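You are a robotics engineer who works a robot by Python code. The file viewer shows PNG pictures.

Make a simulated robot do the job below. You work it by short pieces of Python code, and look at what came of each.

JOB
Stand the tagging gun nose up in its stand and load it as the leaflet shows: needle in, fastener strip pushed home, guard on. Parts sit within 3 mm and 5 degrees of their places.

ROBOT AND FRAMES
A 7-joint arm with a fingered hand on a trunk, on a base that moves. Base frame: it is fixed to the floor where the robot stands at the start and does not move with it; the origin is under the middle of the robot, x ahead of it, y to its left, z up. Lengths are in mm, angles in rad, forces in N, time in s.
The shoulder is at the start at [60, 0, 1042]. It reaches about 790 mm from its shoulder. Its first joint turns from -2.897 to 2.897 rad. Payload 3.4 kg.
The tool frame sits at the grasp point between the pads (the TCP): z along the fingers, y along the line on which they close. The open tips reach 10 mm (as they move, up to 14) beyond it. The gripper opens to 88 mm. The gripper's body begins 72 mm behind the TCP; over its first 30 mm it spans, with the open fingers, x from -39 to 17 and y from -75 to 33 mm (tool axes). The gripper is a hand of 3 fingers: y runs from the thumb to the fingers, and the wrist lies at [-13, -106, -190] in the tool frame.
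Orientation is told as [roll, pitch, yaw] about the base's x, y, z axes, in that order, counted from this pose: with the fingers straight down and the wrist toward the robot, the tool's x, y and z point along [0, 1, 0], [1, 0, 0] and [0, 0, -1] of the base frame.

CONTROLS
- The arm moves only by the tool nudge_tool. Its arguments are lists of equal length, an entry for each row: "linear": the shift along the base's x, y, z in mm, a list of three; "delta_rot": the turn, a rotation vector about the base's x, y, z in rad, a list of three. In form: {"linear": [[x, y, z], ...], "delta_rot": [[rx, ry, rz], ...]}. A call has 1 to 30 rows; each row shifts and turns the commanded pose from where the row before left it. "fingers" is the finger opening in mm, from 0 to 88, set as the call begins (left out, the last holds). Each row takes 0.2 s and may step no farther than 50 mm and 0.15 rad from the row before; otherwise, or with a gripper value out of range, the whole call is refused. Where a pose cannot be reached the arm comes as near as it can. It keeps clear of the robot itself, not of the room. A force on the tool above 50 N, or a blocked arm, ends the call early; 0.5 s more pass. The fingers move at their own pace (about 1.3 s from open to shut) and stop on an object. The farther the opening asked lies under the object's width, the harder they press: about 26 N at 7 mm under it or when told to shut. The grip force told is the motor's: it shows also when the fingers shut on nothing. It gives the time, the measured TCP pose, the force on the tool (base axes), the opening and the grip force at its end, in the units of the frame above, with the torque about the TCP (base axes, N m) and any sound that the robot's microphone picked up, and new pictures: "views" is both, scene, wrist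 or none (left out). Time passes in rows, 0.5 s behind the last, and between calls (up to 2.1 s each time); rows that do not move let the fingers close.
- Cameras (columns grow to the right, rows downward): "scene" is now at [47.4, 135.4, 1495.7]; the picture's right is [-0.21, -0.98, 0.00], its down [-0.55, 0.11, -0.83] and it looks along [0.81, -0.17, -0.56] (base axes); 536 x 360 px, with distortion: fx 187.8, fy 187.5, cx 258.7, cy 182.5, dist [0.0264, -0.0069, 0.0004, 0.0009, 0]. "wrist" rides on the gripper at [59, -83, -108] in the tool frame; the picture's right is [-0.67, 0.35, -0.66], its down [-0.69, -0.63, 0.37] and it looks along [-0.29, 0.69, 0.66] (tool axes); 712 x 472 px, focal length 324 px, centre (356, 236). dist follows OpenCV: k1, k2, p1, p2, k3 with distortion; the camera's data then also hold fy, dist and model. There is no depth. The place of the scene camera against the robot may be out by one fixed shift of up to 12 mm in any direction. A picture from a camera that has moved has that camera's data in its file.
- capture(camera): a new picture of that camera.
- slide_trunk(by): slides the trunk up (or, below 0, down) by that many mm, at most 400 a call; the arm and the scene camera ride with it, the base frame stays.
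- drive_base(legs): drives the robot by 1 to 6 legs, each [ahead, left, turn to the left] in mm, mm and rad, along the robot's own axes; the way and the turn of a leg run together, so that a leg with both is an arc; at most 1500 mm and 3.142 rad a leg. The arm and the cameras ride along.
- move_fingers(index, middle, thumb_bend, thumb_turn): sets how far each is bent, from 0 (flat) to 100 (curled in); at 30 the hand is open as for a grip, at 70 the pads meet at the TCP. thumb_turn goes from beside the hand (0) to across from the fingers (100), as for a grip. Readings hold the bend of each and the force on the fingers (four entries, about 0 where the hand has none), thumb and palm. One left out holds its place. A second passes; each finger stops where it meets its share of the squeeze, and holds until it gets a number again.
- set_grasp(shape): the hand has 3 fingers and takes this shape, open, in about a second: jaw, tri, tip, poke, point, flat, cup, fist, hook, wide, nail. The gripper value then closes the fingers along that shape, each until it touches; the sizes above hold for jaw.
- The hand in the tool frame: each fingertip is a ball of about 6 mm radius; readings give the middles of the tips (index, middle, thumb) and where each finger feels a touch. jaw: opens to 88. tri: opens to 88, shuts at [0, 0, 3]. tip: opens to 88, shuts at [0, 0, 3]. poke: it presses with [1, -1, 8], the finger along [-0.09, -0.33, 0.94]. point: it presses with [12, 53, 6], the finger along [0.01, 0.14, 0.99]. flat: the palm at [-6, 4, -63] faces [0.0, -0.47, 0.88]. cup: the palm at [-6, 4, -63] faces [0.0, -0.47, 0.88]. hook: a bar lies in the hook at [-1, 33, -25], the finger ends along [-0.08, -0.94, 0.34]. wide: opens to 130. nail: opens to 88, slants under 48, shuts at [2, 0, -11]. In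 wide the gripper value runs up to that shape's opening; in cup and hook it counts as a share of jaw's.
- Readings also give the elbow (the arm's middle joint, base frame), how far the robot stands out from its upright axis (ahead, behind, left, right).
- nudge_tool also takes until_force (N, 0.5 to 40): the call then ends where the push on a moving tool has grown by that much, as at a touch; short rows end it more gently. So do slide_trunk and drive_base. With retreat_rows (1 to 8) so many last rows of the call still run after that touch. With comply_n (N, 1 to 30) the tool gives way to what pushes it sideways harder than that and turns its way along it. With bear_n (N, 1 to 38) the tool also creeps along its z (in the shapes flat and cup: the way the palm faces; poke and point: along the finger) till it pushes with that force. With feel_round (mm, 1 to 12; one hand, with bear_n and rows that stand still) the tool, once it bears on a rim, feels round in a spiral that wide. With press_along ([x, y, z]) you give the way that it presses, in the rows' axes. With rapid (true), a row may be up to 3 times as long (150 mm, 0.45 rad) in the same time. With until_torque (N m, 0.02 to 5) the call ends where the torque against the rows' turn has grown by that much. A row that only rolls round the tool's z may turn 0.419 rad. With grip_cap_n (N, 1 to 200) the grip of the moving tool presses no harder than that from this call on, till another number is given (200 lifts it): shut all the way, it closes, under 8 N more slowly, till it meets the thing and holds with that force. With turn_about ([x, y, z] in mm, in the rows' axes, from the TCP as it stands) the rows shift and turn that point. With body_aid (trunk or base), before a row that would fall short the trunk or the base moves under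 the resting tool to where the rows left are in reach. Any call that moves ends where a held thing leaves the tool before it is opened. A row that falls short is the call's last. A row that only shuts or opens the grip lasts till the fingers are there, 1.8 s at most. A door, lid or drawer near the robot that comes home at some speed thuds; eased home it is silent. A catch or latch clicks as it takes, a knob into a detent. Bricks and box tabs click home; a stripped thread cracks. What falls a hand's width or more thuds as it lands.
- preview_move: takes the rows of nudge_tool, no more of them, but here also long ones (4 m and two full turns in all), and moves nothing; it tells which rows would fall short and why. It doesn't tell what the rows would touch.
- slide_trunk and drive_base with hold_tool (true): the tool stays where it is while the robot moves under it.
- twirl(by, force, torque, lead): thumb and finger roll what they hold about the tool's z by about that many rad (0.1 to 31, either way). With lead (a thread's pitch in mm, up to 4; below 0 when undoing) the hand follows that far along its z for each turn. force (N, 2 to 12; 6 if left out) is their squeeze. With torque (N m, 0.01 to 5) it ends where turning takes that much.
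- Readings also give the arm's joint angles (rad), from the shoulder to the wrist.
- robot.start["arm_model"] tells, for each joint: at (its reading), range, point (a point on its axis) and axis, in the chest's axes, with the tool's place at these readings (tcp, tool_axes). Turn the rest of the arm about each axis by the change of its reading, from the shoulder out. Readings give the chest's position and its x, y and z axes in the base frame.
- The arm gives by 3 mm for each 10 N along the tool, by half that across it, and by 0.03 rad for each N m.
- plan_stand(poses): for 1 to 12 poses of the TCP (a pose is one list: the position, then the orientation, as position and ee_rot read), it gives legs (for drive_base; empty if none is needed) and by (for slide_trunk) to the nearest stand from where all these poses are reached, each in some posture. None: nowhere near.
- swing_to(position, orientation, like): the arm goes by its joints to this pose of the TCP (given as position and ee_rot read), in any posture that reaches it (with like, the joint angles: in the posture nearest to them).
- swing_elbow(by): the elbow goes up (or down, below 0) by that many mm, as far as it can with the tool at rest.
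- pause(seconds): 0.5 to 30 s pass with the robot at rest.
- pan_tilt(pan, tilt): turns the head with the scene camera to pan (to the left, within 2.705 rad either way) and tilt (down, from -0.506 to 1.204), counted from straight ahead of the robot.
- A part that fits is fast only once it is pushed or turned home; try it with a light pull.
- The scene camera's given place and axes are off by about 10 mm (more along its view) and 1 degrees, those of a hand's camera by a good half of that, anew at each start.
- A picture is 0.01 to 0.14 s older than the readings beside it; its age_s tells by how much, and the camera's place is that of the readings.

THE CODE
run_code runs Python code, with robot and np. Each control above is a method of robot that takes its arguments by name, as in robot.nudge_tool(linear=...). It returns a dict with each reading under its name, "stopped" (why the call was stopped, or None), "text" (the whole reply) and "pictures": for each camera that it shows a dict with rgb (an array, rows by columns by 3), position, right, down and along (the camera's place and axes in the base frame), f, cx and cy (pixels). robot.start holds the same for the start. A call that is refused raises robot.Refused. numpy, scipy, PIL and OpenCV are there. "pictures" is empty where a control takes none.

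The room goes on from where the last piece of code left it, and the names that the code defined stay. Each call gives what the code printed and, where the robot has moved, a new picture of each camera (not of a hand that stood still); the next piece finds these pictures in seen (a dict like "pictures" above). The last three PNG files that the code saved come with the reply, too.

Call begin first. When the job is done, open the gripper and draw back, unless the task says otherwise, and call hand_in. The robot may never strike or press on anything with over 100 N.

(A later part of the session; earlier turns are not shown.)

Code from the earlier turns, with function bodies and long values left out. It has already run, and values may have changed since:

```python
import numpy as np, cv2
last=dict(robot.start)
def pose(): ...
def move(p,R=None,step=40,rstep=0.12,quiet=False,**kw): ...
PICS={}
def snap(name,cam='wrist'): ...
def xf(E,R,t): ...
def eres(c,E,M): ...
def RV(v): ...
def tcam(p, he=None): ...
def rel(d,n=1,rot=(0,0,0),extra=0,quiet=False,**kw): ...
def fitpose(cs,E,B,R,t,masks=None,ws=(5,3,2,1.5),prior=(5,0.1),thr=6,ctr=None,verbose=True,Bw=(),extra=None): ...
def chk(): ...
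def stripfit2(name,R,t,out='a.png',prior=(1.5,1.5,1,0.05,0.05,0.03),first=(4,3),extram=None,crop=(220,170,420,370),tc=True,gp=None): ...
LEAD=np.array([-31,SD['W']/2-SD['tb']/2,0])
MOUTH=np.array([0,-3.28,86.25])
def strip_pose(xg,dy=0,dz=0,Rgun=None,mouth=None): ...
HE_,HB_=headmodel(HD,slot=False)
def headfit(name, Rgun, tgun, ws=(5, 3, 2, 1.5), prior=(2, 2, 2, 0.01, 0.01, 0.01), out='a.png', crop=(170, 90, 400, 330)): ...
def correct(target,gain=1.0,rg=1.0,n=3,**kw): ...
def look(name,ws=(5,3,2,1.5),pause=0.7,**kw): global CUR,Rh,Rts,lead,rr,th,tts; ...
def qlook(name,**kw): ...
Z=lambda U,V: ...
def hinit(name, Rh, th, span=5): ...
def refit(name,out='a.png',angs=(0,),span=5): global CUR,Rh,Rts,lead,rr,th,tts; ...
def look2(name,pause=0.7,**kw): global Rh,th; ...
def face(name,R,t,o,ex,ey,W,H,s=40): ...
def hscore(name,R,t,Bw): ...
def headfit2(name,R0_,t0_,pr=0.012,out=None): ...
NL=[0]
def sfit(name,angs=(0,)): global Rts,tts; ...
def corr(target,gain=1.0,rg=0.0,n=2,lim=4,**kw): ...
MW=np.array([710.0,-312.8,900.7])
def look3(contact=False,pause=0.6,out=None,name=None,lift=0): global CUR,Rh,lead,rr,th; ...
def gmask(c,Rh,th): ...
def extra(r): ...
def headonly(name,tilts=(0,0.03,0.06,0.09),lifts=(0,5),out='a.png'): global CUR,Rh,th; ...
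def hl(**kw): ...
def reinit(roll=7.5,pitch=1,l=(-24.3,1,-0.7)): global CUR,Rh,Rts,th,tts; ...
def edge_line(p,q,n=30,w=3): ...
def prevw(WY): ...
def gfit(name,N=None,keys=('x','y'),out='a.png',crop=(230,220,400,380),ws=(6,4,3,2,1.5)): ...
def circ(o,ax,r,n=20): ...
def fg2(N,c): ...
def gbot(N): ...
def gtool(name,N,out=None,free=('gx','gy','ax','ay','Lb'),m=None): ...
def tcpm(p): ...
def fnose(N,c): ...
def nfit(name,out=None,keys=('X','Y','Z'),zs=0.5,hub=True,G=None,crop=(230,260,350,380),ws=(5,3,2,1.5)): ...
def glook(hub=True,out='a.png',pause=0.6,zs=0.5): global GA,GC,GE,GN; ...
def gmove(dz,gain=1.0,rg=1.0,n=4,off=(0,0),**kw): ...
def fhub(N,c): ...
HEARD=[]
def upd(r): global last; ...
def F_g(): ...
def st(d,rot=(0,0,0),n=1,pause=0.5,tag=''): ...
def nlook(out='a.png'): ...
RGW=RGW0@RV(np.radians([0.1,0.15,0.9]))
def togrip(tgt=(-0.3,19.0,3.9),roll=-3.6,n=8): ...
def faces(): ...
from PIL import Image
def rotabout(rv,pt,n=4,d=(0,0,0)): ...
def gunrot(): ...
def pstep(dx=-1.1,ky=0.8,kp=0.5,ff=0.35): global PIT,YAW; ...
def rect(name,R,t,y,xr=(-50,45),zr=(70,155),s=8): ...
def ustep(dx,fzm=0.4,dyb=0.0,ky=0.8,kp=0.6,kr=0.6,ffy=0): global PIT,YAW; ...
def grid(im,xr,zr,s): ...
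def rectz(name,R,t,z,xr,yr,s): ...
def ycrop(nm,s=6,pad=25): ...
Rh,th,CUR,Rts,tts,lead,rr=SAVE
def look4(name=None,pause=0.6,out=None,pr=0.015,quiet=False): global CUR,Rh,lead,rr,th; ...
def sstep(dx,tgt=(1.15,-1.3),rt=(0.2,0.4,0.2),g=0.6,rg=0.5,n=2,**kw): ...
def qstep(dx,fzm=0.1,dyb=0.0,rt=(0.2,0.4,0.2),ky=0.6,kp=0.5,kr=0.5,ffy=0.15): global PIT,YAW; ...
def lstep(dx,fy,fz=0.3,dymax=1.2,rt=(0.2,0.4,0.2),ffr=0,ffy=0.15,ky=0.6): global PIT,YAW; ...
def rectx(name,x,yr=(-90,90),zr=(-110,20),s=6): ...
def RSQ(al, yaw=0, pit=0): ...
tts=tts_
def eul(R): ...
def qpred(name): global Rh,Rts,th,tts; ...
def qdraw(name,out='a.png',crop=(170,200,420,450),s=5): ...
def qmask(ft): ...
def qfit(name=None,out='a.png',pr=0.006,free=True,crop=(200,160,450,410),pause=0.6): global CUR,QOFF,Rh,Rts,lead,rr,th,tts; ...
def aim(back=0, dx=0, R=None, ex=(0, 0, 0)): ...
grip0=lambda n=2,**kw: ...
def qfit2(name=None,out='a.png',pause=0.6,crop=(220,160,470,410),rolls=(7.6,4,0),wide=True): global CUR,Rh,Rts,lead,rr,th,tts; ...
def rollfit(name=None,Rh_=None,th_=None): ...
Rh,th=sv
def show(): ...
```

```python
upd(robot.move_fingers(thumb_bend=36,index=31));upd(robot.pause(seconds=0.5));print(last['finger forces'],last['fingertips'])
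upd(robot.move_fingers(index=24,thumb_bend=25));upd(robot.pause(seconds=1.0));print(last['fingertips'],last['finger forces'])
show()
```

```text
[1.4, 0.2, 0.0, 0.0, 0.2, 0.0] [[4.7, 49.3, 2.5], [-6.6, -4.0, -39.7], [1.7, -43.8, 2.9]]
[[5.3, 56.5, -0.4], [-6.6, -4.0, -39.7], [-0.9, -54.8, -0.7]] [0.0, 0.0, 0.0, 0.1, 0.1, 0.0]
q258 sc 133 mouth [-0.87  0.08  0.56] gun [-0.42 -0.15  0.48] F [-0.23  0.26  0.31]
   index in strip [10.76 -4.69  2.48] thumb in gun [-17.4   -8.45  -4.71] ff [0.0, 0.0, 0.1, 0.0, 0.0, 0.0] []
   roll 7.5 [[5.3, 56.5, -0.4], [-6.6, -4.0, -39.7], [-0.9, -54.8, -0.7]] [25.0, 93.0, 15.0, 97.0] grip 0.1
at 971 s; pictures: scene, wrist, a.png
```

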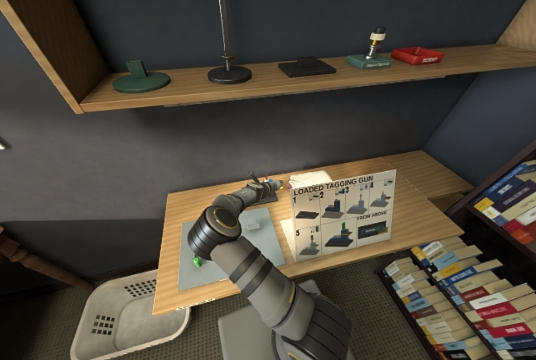

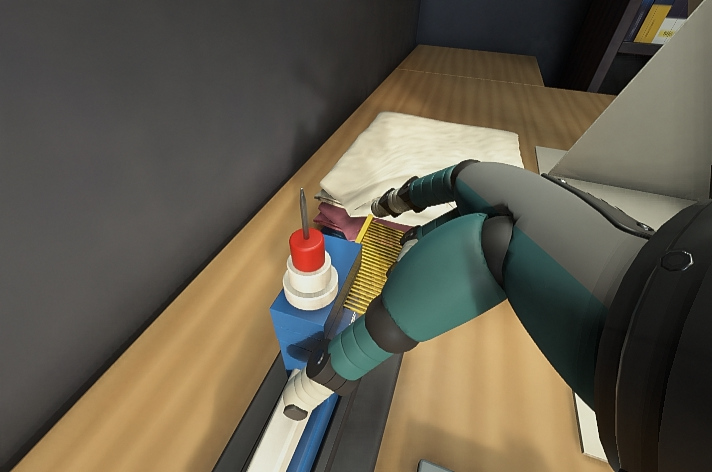

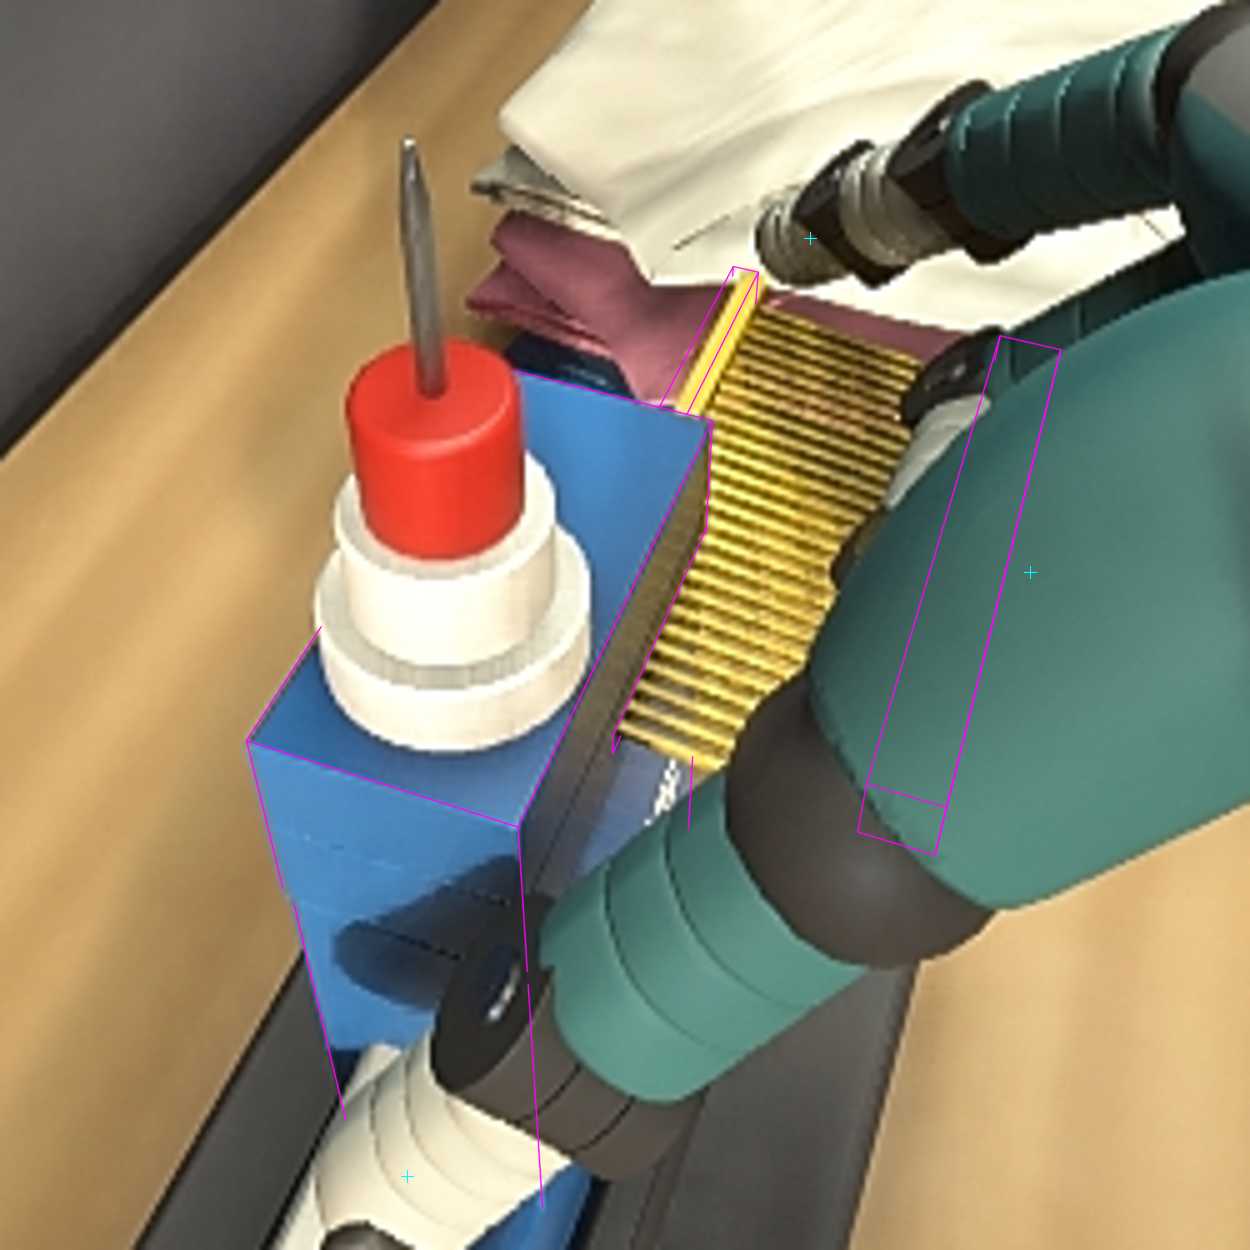

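```python
QOFF=np.array([-1,2.5,-0.3]);qfit(out=None)
IDX=np.array([5.2,47.5,2.2]);RQ=RSQ(np.radians(38),yaw=np.radians(-1.5),pit=np.radians(2.0))
r=move(aim(0,ex=np.array([1.0,-1.3,-2.6])),RQ,step=2,rstep=0.012,until_force=1.5,grip_cap_n=9);chk()
qfit(crop=(220,160,470,410));print('IDX in strip',Rts.T@(IDX-tts)-[31.5,17.25,0],last['fingertips'])
```

```text
q259 sc 120 off [-1.92  1.92 -0.19] gun [-0.47 -0.08 -0.13] L [-24.4   0.3   0.3] rr [7.6 0.7 0. ] F [ 0.09 -0.17 -0.11]
   index in strip [10.63 -3.45  3.02] thumb in gun [-17.3   -8.7   -4.74] ff [0.0, 0.0, 0.0, 0.0, 0.1, 0.0] None
t 973.5 pos [707.2, -307.4, 897.3] rot [0.676, 0.037, -1.704] F [0.2, 0.2, -0.2] M [-0.02, 0.02, 0.02] w 95.1 g 0.1 stop None
q [-0.546, 1.031, -0.817, 1.649, -0.431, 0.26, 2.532] elbow [376.8, -57.5, 1221.1] clear (np.float64(120.0), np.float64(121.0), np.float64(189.0))
q260 sc 138 off [-1.45  2.55 -0.62] gun [-0.3  -0.23 -0.22] L [-24.4   0.3   0.3] rr [ 7.6  0.7 -0. ] F [-0.08 -0.11 -0.08]
   index in strip [15.76 -3.9  -0.21] thumb in gun [-12.41  -8.72  -0.37] ff [0.1, 0.1, 0.0, 0.0, 0.1, 0.0] None
IDX in strip [ 6.74 -2.37 -2.27] [[5.3, 56.5, -0.4], [-6.6, -4.0, -39.7], [-0.9, -54.8, -0.7]]
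at 974 s; pictures: scene, wrist, a.png
```

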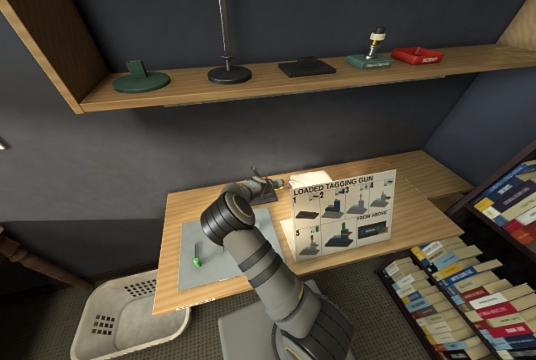

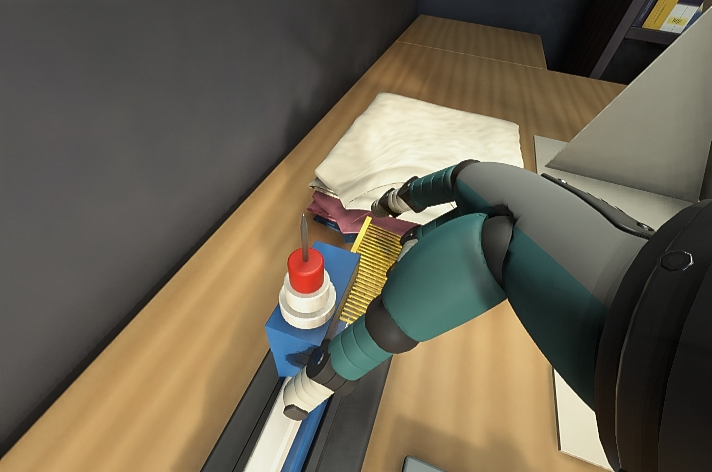

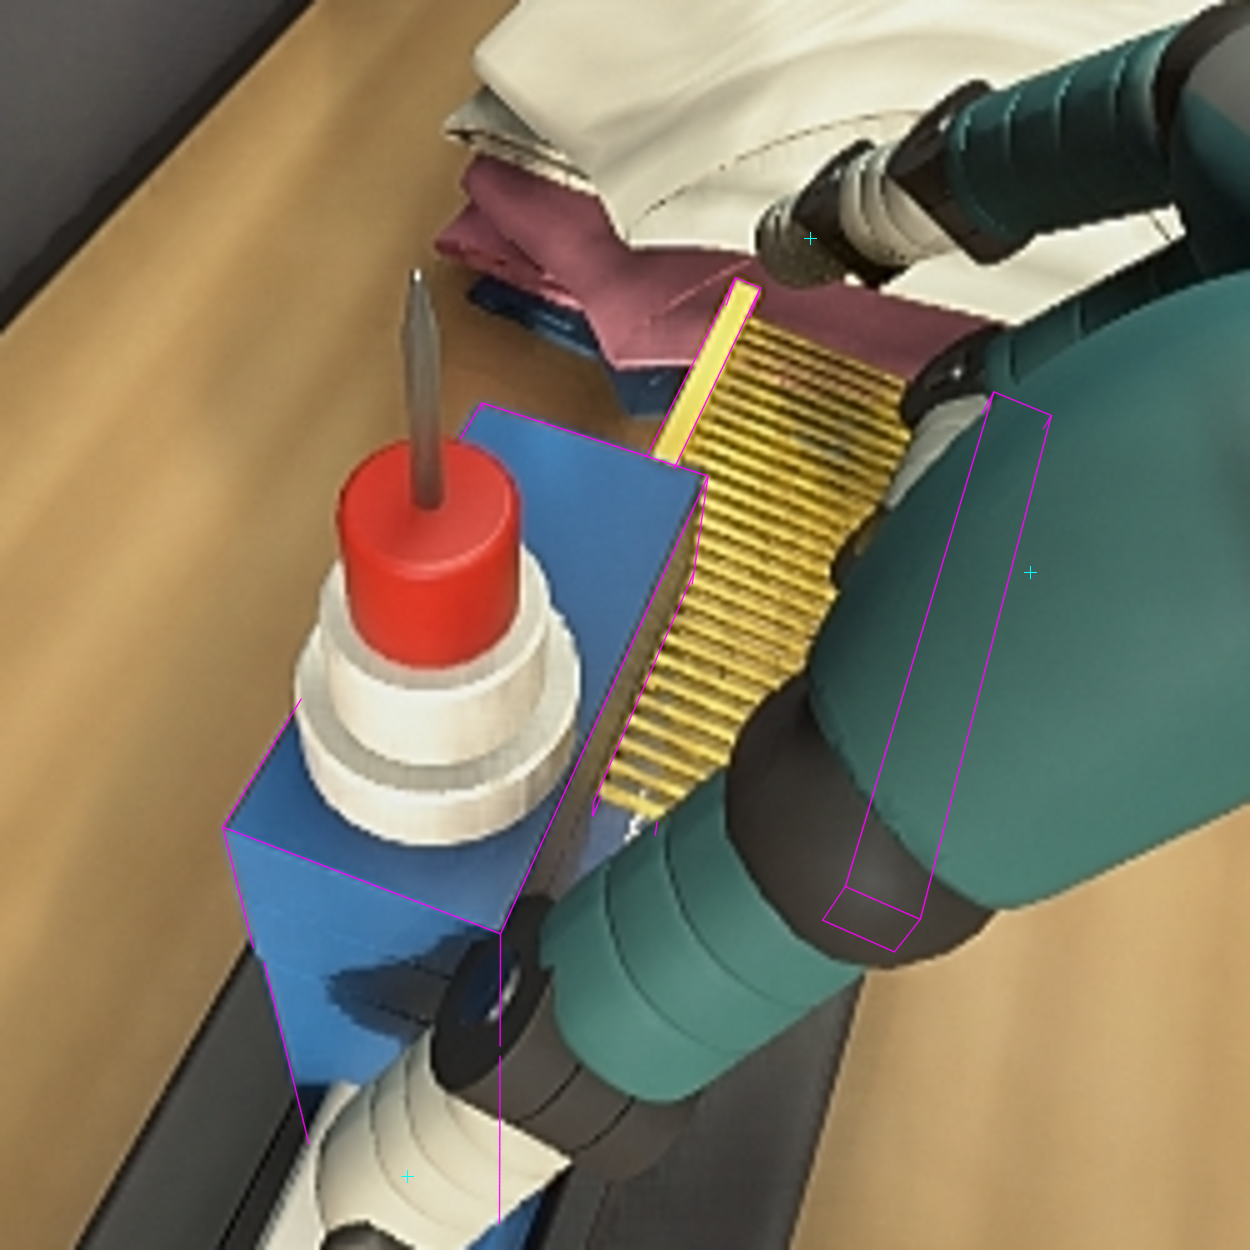

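```python
rotabout(RGW@np.radians([0,-0.5,-1.2]),IDX,n=2,d=(0,0.4,0))
upd(robot.move_fingers(index=29,thumb_bend=30));upd(robot.pause(seconds=0.5));print(last['fingertips'],last['finger forces'])
upd(robot.move_fingers(index=42,thumb_bend=39));print(last['fingertips'],last['bend'],last['finger forces'],last['ft_force'])
upd(robot.pause(seconds=1.0));show()
```

```text
[[7.0, 46.4, 3.1], [-6.6, -4.0, -39.7], [1.7, -50.6, 0.2]] [1.2, 0.2, 0.1, 0.0, 0.7, 0.0]
[[5.3, 49.9, 2.5], [-6.6, -4.0, -39.7], [1.1, -41.6, 3.1]] [30.0, 93.0, 37.0, 98.0] [3.5, 0.0, 0.0, 0.0, 4.7, 0.1] [-0.6, 1.1, 0.5]
q261 sc 156 mouth [ 4.58  2.46 -0.25] gun [-0.74  1.59 -0.52] F [-1.22 -0.14  1.1 ]
   index in strip [ 3.46 -3.38  0.27] thumb in gun [-6.34 -6.85 -3.46] ff [3.8, 0.0, 0.0, 0.0, 4.9, 0.1] [array([37.1, -4.7, -1.3]), None, array([-45.9,  -7.8,  -2. ])]
   roll -2.5 [[5.1, 49.4, 1.8], [-6.6, -4.0, -39.7], [-0.3, -43.4, 1.6]] [31.0, 93.0, 38.0, 98.0] grip 4.3
at 981 s; pictures: scene, wrist, a.png
```

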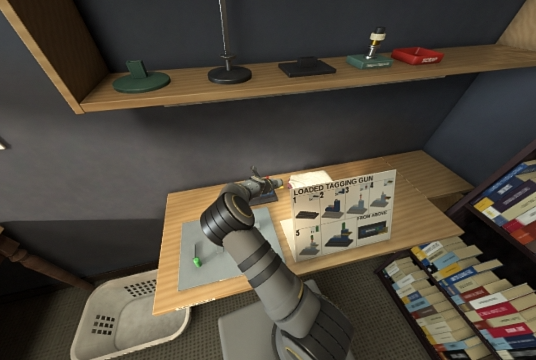

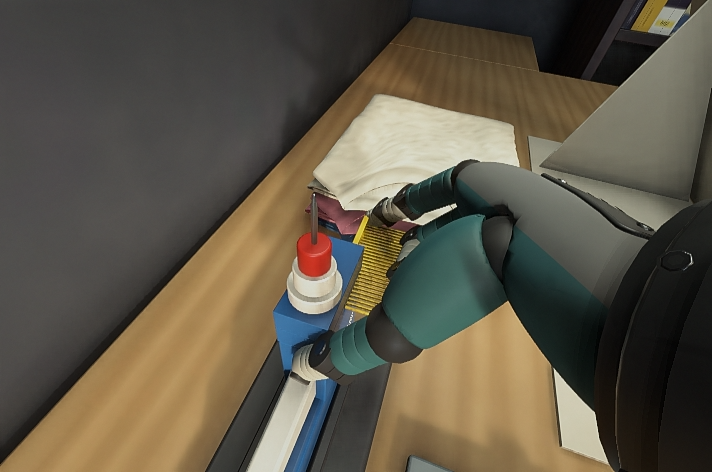

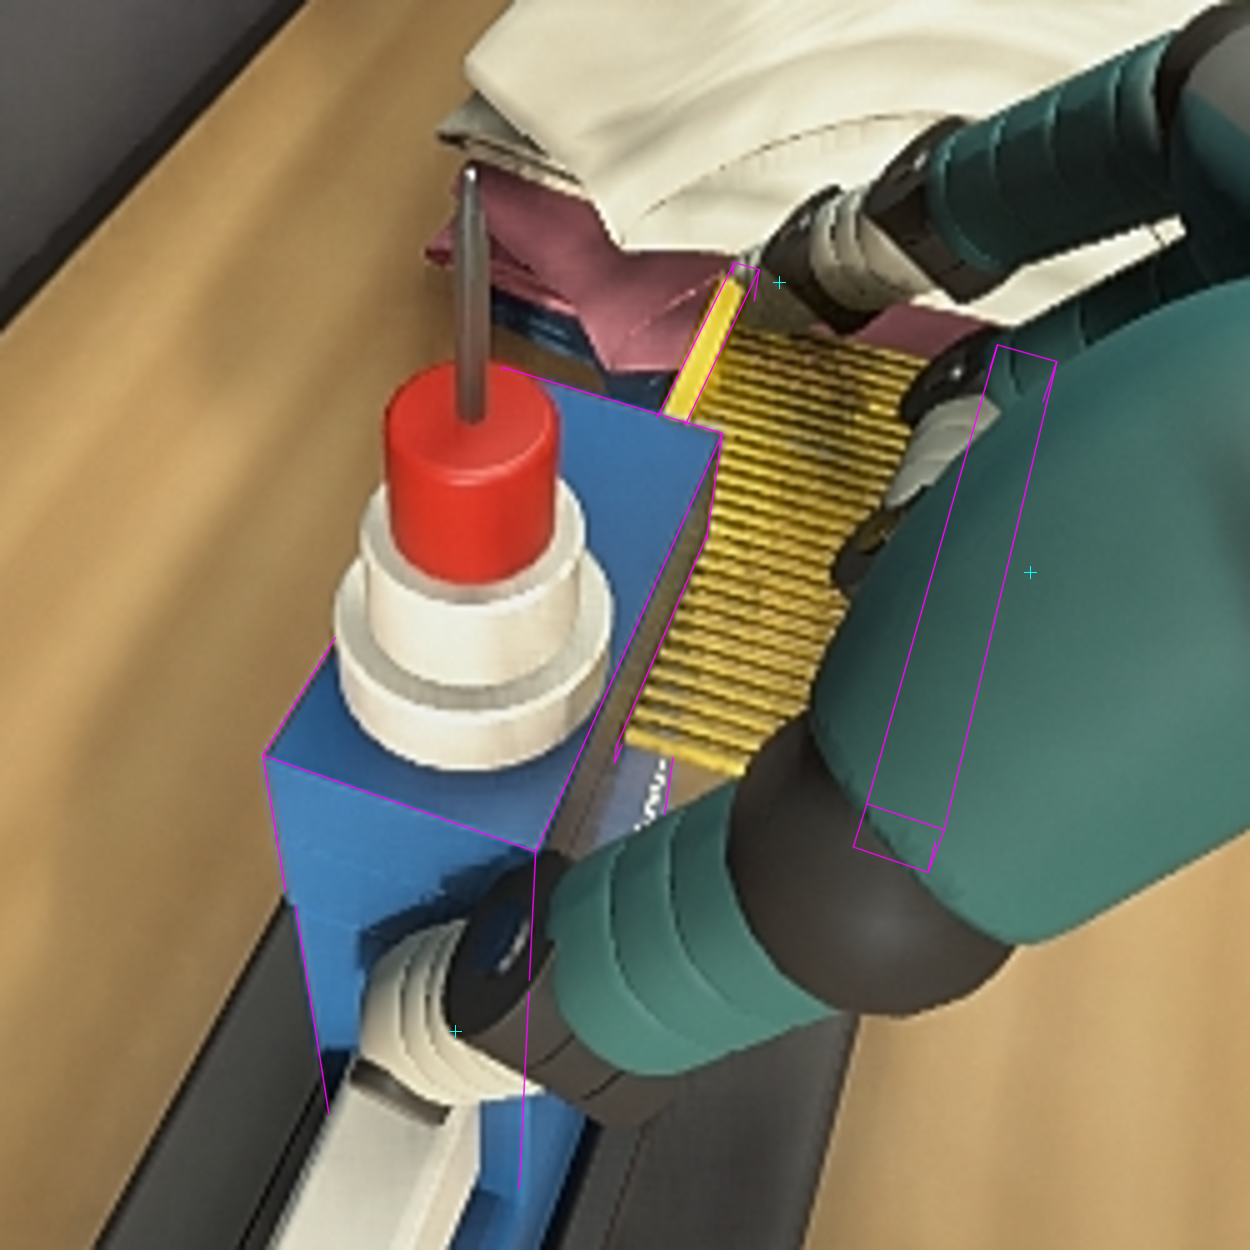

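```python
rotabout(RGW@np.radians([0,-1.2,0]),[0,3,2],n=5,d=(-4.2,-1.2,-0.3));show()
```

```text
q262 sc 149 mouth [-0.02  1.18  0.36] gun [-0.79 -0.11  0.26] F [ 0.77 -0.42  1.12]
   index in strip [ 4.45 -3.47 -2.36] thumb in gun [-4.33 -6.42 -4.1 ] ff [4.1, 0.0, 0.0, 0.0, 3.3, 0.1] [array([38.6, -6.5, -1.7]), None, array([-44.6,  -7.2,  -2.4])]
   roll -1.5 [[4.8, 50.3, 2.8], [-6.6, -4.0, -39.7], [-0.5, -41.4, 1.4]] [30.0, 93.0, 41.0, 98.0] grip 3.6
at 983 s; pictures: scene, wrist, a.png
```

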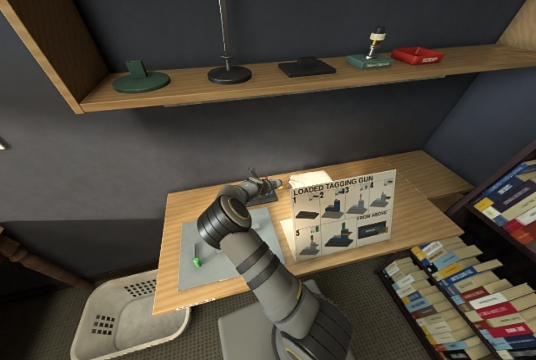

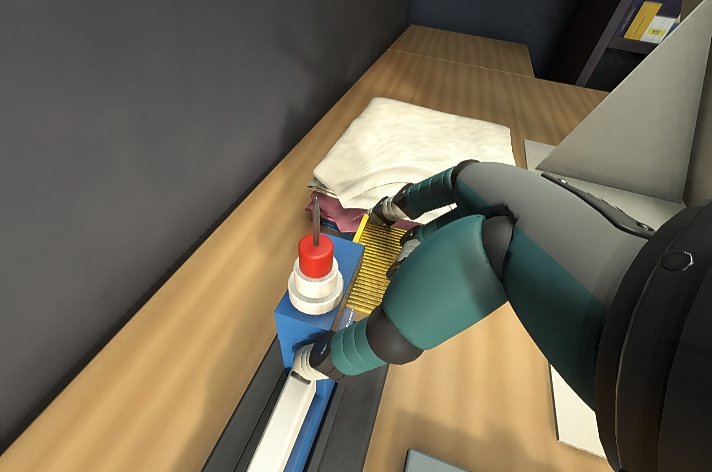

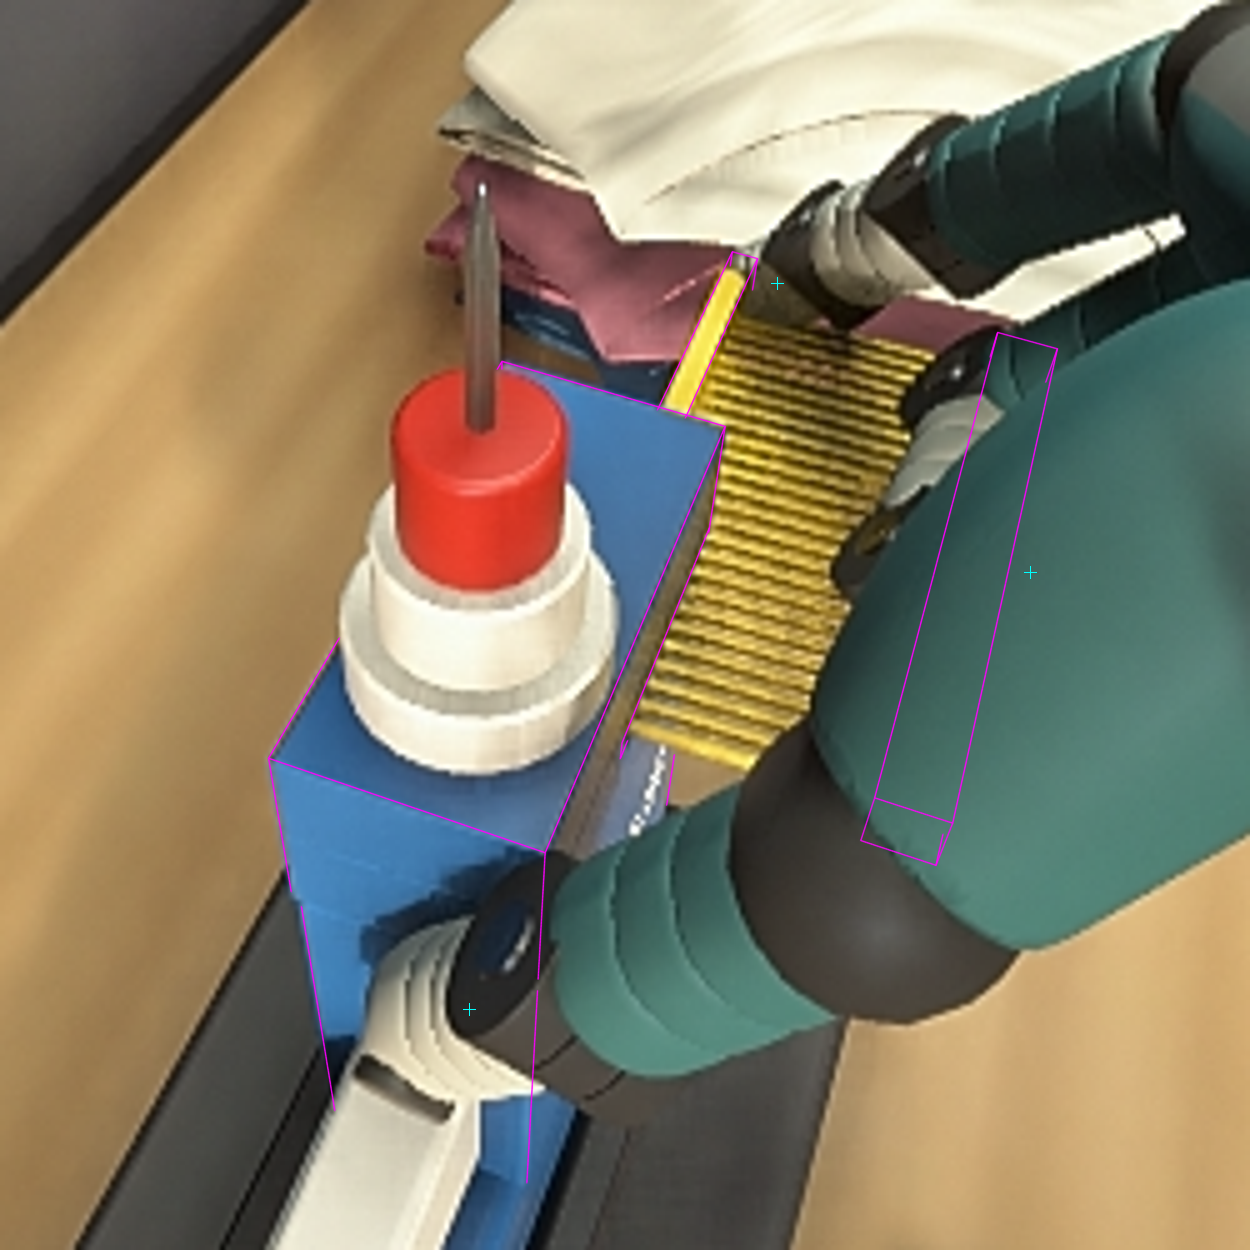

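```python
def sq(cap,ix,tb):
    n0=len(HEARD);grip0(n=1,grip_cap_n=cap);upd(robot.move_fingers(index=ix,thumb_bend=tb));upd(robot.pause(seconds=0.8));show()
    ix_=Rts.T@(np.array(last['fingertips'][0])-tts)-[31.5,17.25,0];g=gunrot();F=F_g()
    ok=len(HEARD)==n0 and ix_[0]>1.5 and ix_[2]<1.5 and abs(g[1])<2.2
    return ok
def bal():
    g=gunrot();F=F_g();rel(RGW@[np.clip(F[0]*0.5-g[1]*1.3,-2.5,1.5),np.clip((g[0]+0.5)*1.0+F[1]*0.3,-1,1),np.clip((F[2]-0.5)*0.3,-0.5,0.6)],n=2,quiet=True)
if sq(18,46,42):
    bal()
    sq(26,50,45)
```

```text
q263 sc 145 mouth [ 2.62  0.53 -0.8 ] gun [ 0.   -0.1  -0.52] F [-0.65 -0.09 -0.18]
   index in strip [ 3.13 -4.53  0.76] thumb in gun [-5.21 -5.75 -2.98] ff [2.9, 0.0, 0.1, 0.0, 3.4, 0.0] [array([37. , -5.9, -0.5]), None, array([-45. ,  -5.6,  -3.2])]
   roll 0.0 [[5.3, 52.2, -0.2], [-6.6, -4.0, -39.7], [1.1, -39.2, 1.9]] [30.0, 93.0, 45.0, 98.0] grip 3.2
q264 sc 81 mouth [ 5.81 -0.67 -0.72] gun [ 5.09 -0.29  1.68] F [ 0.64 -1.81  4.33]
   index in strip [-9.51 -3.78 -0.14] thumb in gun [-2.5  -1.96 -1.74] ff [3.2, 1.9, 0.0, 0.0, 0.1, 0.0] [array([30.8, -1.4, -3.1]), array([-12.7, -30.5,  11.2]), None]
   roll -6.5 [[4.5, 40.6, 2.9], [-7.4, -5.3, -40.2], [2.1, -35.6, 3.3]] [39.0, 94.0, 42.0, 100.0] grip 2.6
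at 991 s; pictures: scene, wrist, a.png
```

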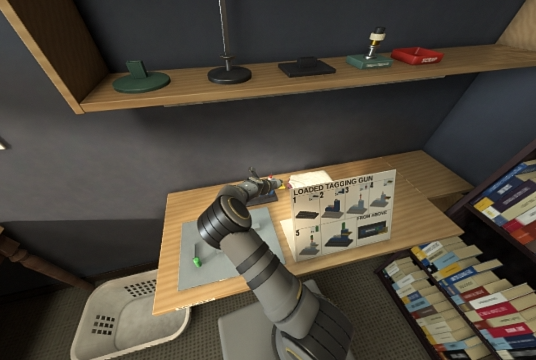

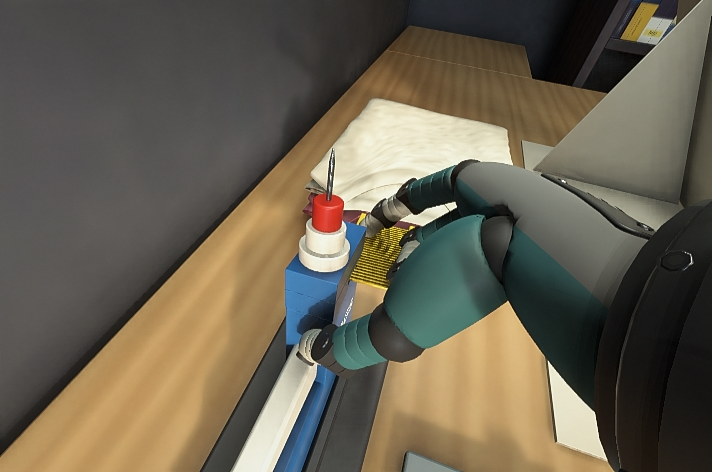

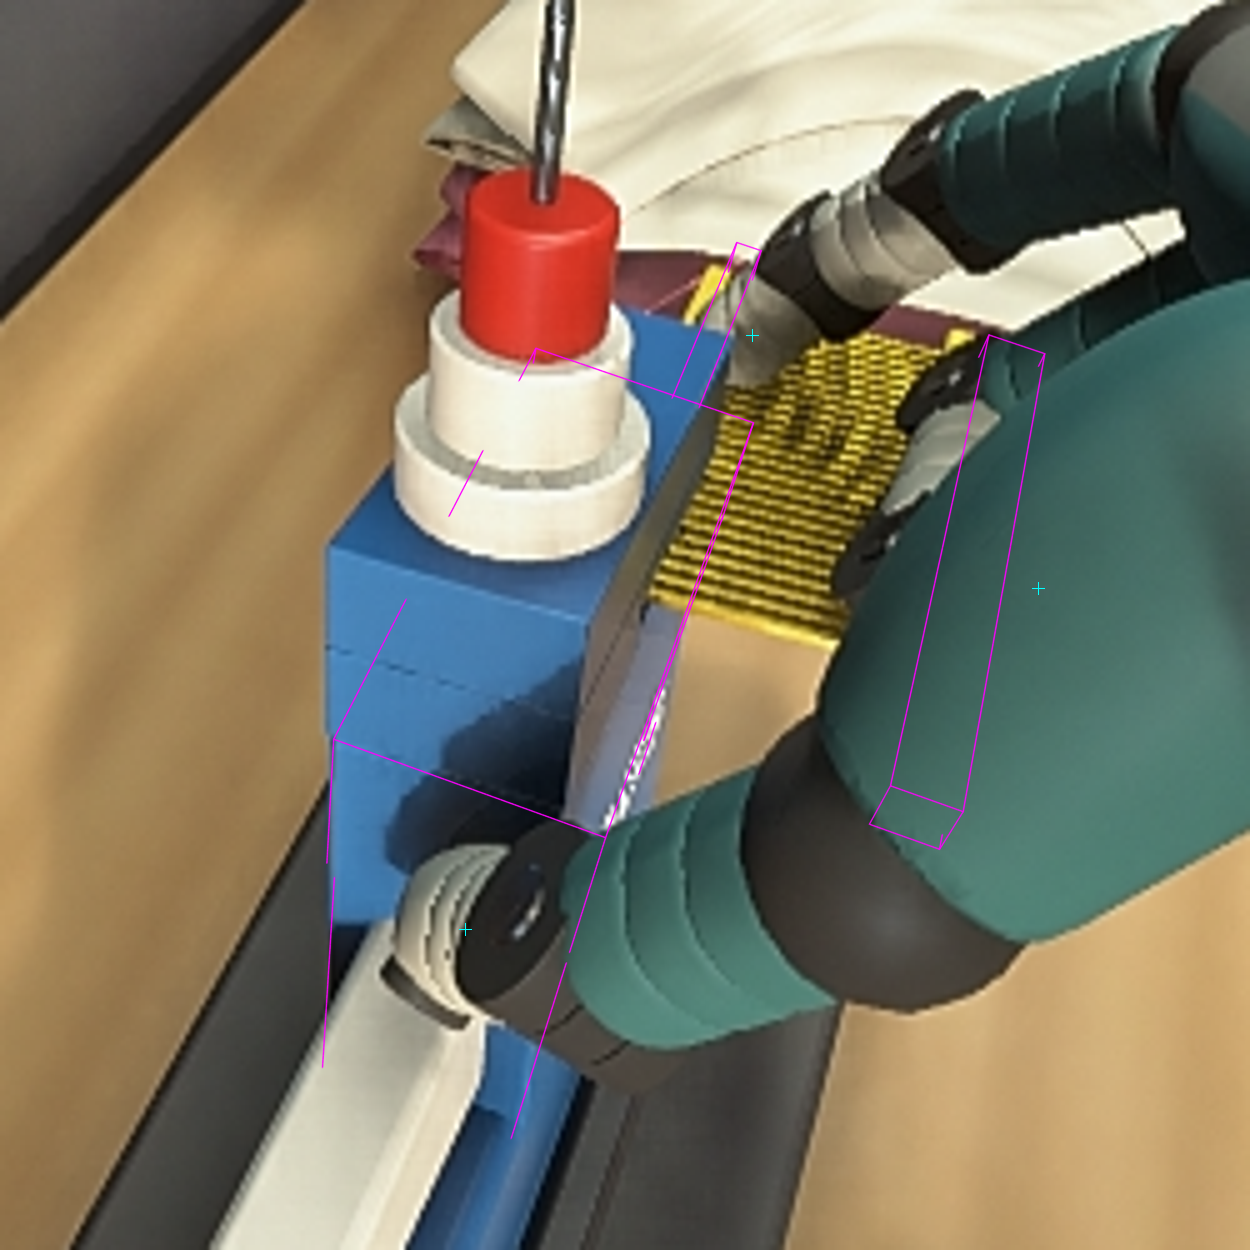

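```python
def qwide(name):
    global Rh,th,Rts,tts
    p=PICS[name];c=tcam(p);ft=np.array(p['read']['fingertips'],float);m=qmask(ft);qpred(name);R0_,t0_=Rh,th+Rh@[0,2.2,-0.7];best=None;piv=np.array([-2,0,0.])
    for ti in (3,4.5,6,7.5,9,10.5):
      for ln in (-2,0,2):
        for dx in (-1,1.5):
          R=R0_@RV(np.radians([ln,ti,0]));t=t0_+R0_@(piv+[dx,0,0])-R@piv
          try: R,t,Ms=fitpose([c],HE_[:12],HB_,R,t,[m],ws=(5,3,2,1.5),prior=(2.5,0.02),thr=7,verbose=False)
          except Exception: continue
          r=eres(c,xf(HE_[:12],R,t),Ms[0]);sc=np.exp(-r*r/0.4).sum()
          if best is None or sc>best[0]: best=(sc,R,t)
    sc,Rh,th=best;Rrel=RV(np.radians([0,2.5,0]));Rts=Rh@Rrel;tts=th+Rh@(MOUTH+[-24.6,0.3,0.6]-Rrel@LEAD)
    print(sc,gunrot(),'toe',R0_.T@(th+Rh@piv-t0_-R0_@piv),'heel',R0_.T@(th+Rh@[-135,0,0]-t0_-R0_@[-135,0,0]),[ (Rh.T@(f-th)-[0,0,86.25]).round(1) for f in ft]);qdraw(name,'a.png',(220,140,470,410))
qwide('q264')
im=Image.fromarray(seen['scene']['rgb']).crop((225,160,305,220)).resize((1200,900),Image.BICUBIC);im.save('b.png')
```

```text
117.79619523039479 [-1.63 11.2   0.72] toe [-4.15  0.08  0.69] heel [-1.6  -1.21 26.55] [array([20.3, -9.5,  3.7]), array([-32. , -42.7,  20. ]), array([-54.2,  -5.6, -12.2])]
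at 991 s; pictures: a.png, b.png
```

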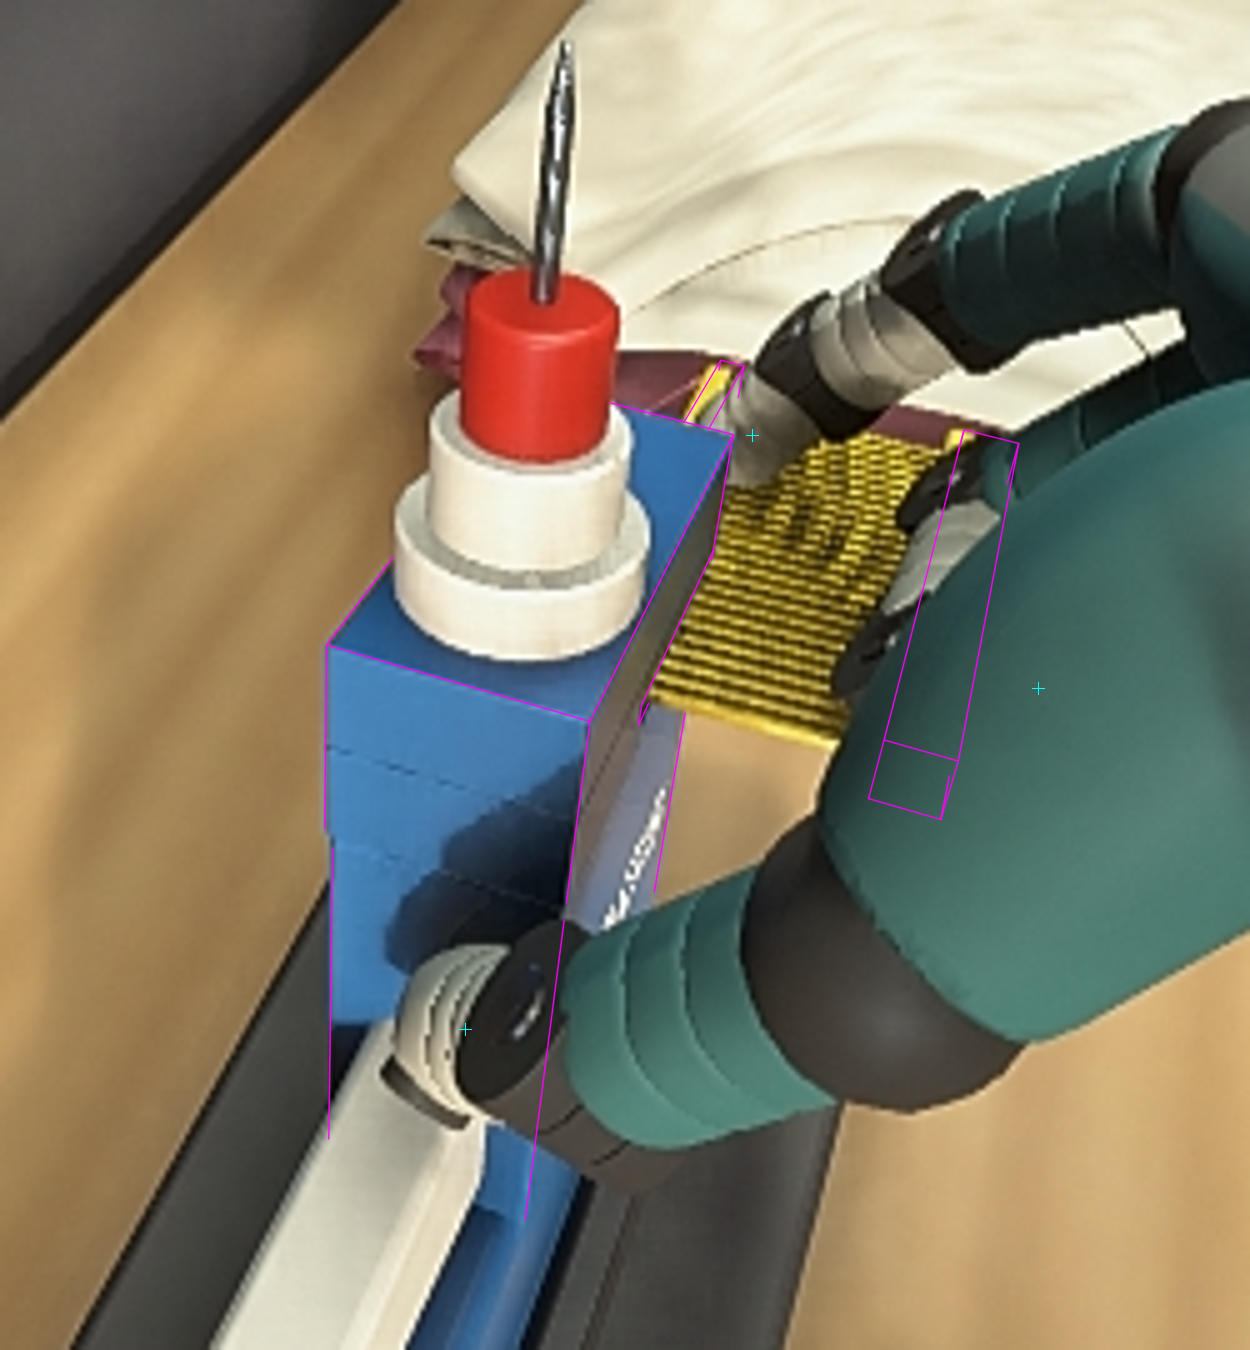

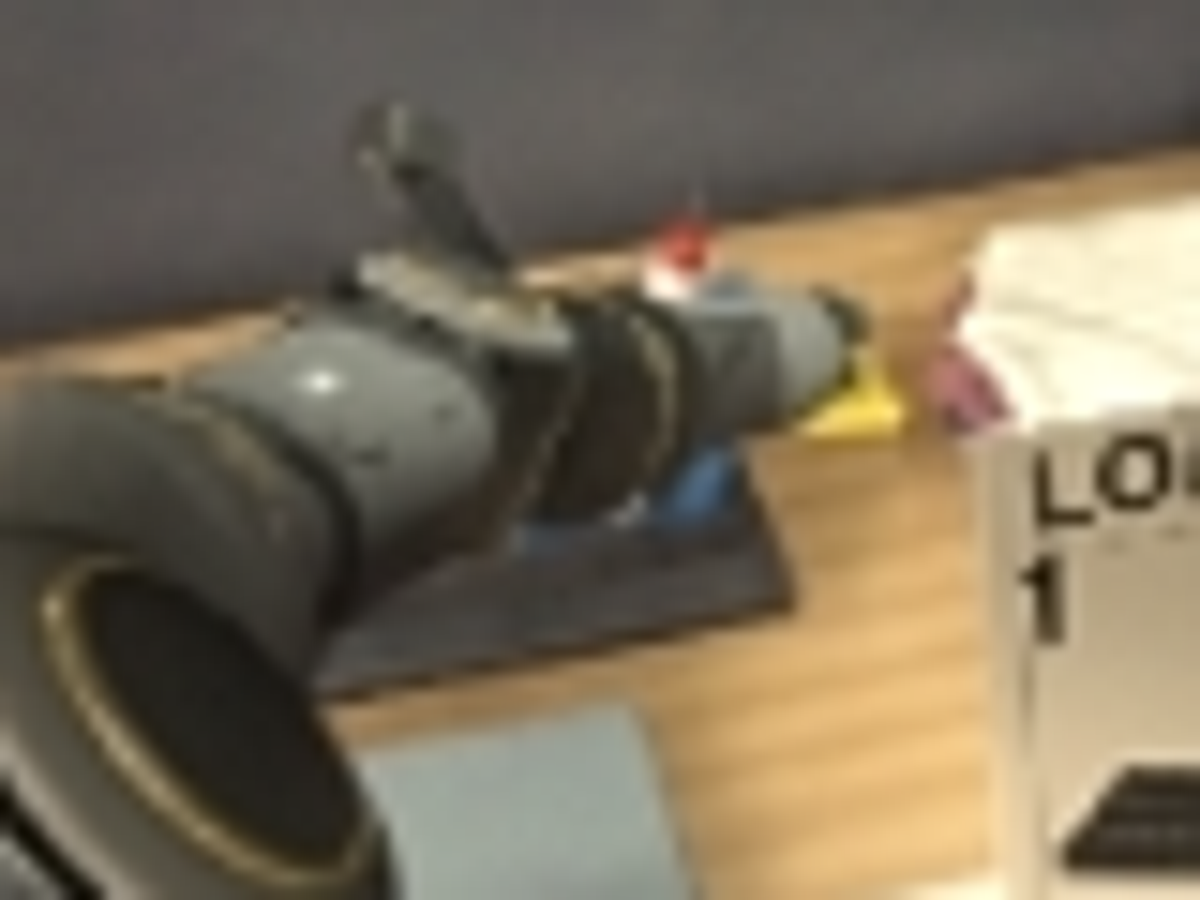

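```python
def qtilt(tis,name=None):
    global Rh,th,Rts,tts,CUR
    if name is None:
        NL[0]+=1;name='q%d'%NL[0];upd(robot.pause(seconds=0.6));snap(name)
    CUR=name
    p=PICS[name];c=tcam(p);ft=np.array(p['read']['fingertips'],float);m=qmask(ft);qpred(name);R0_,t0_=Rh,th+Rh@[-1,2.2,-0.7];best=None;piv=np.array([-2,0,0.])
    for ti in tis:
      for ln in (-2,0,2):
        for dx in (-2,1):
          R=R0_@RV(np.radians([ln,ti,0]));t=t0_+R0_@(piv+[dx,0,0])-R@piv
          try: R,t,Ms=fitpose([c],HE_[:12],HB_,R,t,[m],ws=(5,3,2,1.5),prior=(2.5,0.02),thr=7,verbose=False)
          except Exception: continue
          r=eres(c,xf(HE_[:12],R,t),Ms[0]);sc=np.exp(-r*r/0.4).sum()
          if best is None or sc>best[0]: best=(sc,R,t)
    sc,Rh,th=best;Rrel=RV(np.radians([5,1,0]));Rts=Rh@Rrel;tts=th+Rh@(MOUTH+[-24.6,0.3,0.3]-Rrel@LEAD)
    print(name,'sc %.0f'%sc,gunrot(),'toe',R0_.T@(th+Rh@piv-t0_-R0_@piv),'heel',R0_.T@(th+Rh@[-135,0,0]-t0_-R0_@[-135,0,0]),'F',F_g(),last['finger forces']);qdraw(name,'a.png',(220,140,470,410))
TOE=MW+RGW@[-3,3.3,-86]
def arc(deg,d=(0,0,0),n=5):
    rv=RGW[:,1]*np.radians(deg);v=pose()[0]-TOE
    return rel(RV(rv)@v-v+RGW@np.array(d,float),n=n,rot=rv,quiet=True)
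rel(RGW@[0,-0.8,2.5],n=4,quiet=True);qtilt((7,8.5,10,11.5))
arc(-2.5,d=(0.5,0,0.5));qtilt((4,5.5,7,8.5,10))
```

```text
q265 sc 58 [-1.55  9.   -1.66] toe [-7.4  -0.97  3.77] heel [-5.71  3.14 24.51] F [ 2.07 -1.63  4.57] [7.7, 0.0, 0.0, 0.0, 1.4, 0.1]
q266 sc 72 [-0.29  3.48  0.18] toe [-1.57  2.44 -2.52] heel [-1.32  2.04  5.55] F [ 2.36 -1.49  5.2 ] [6.1, 0.0, 0.1, 0.1, 0.3, 0.1]
at 995 s; pictures: scene, wrist, a.png
```

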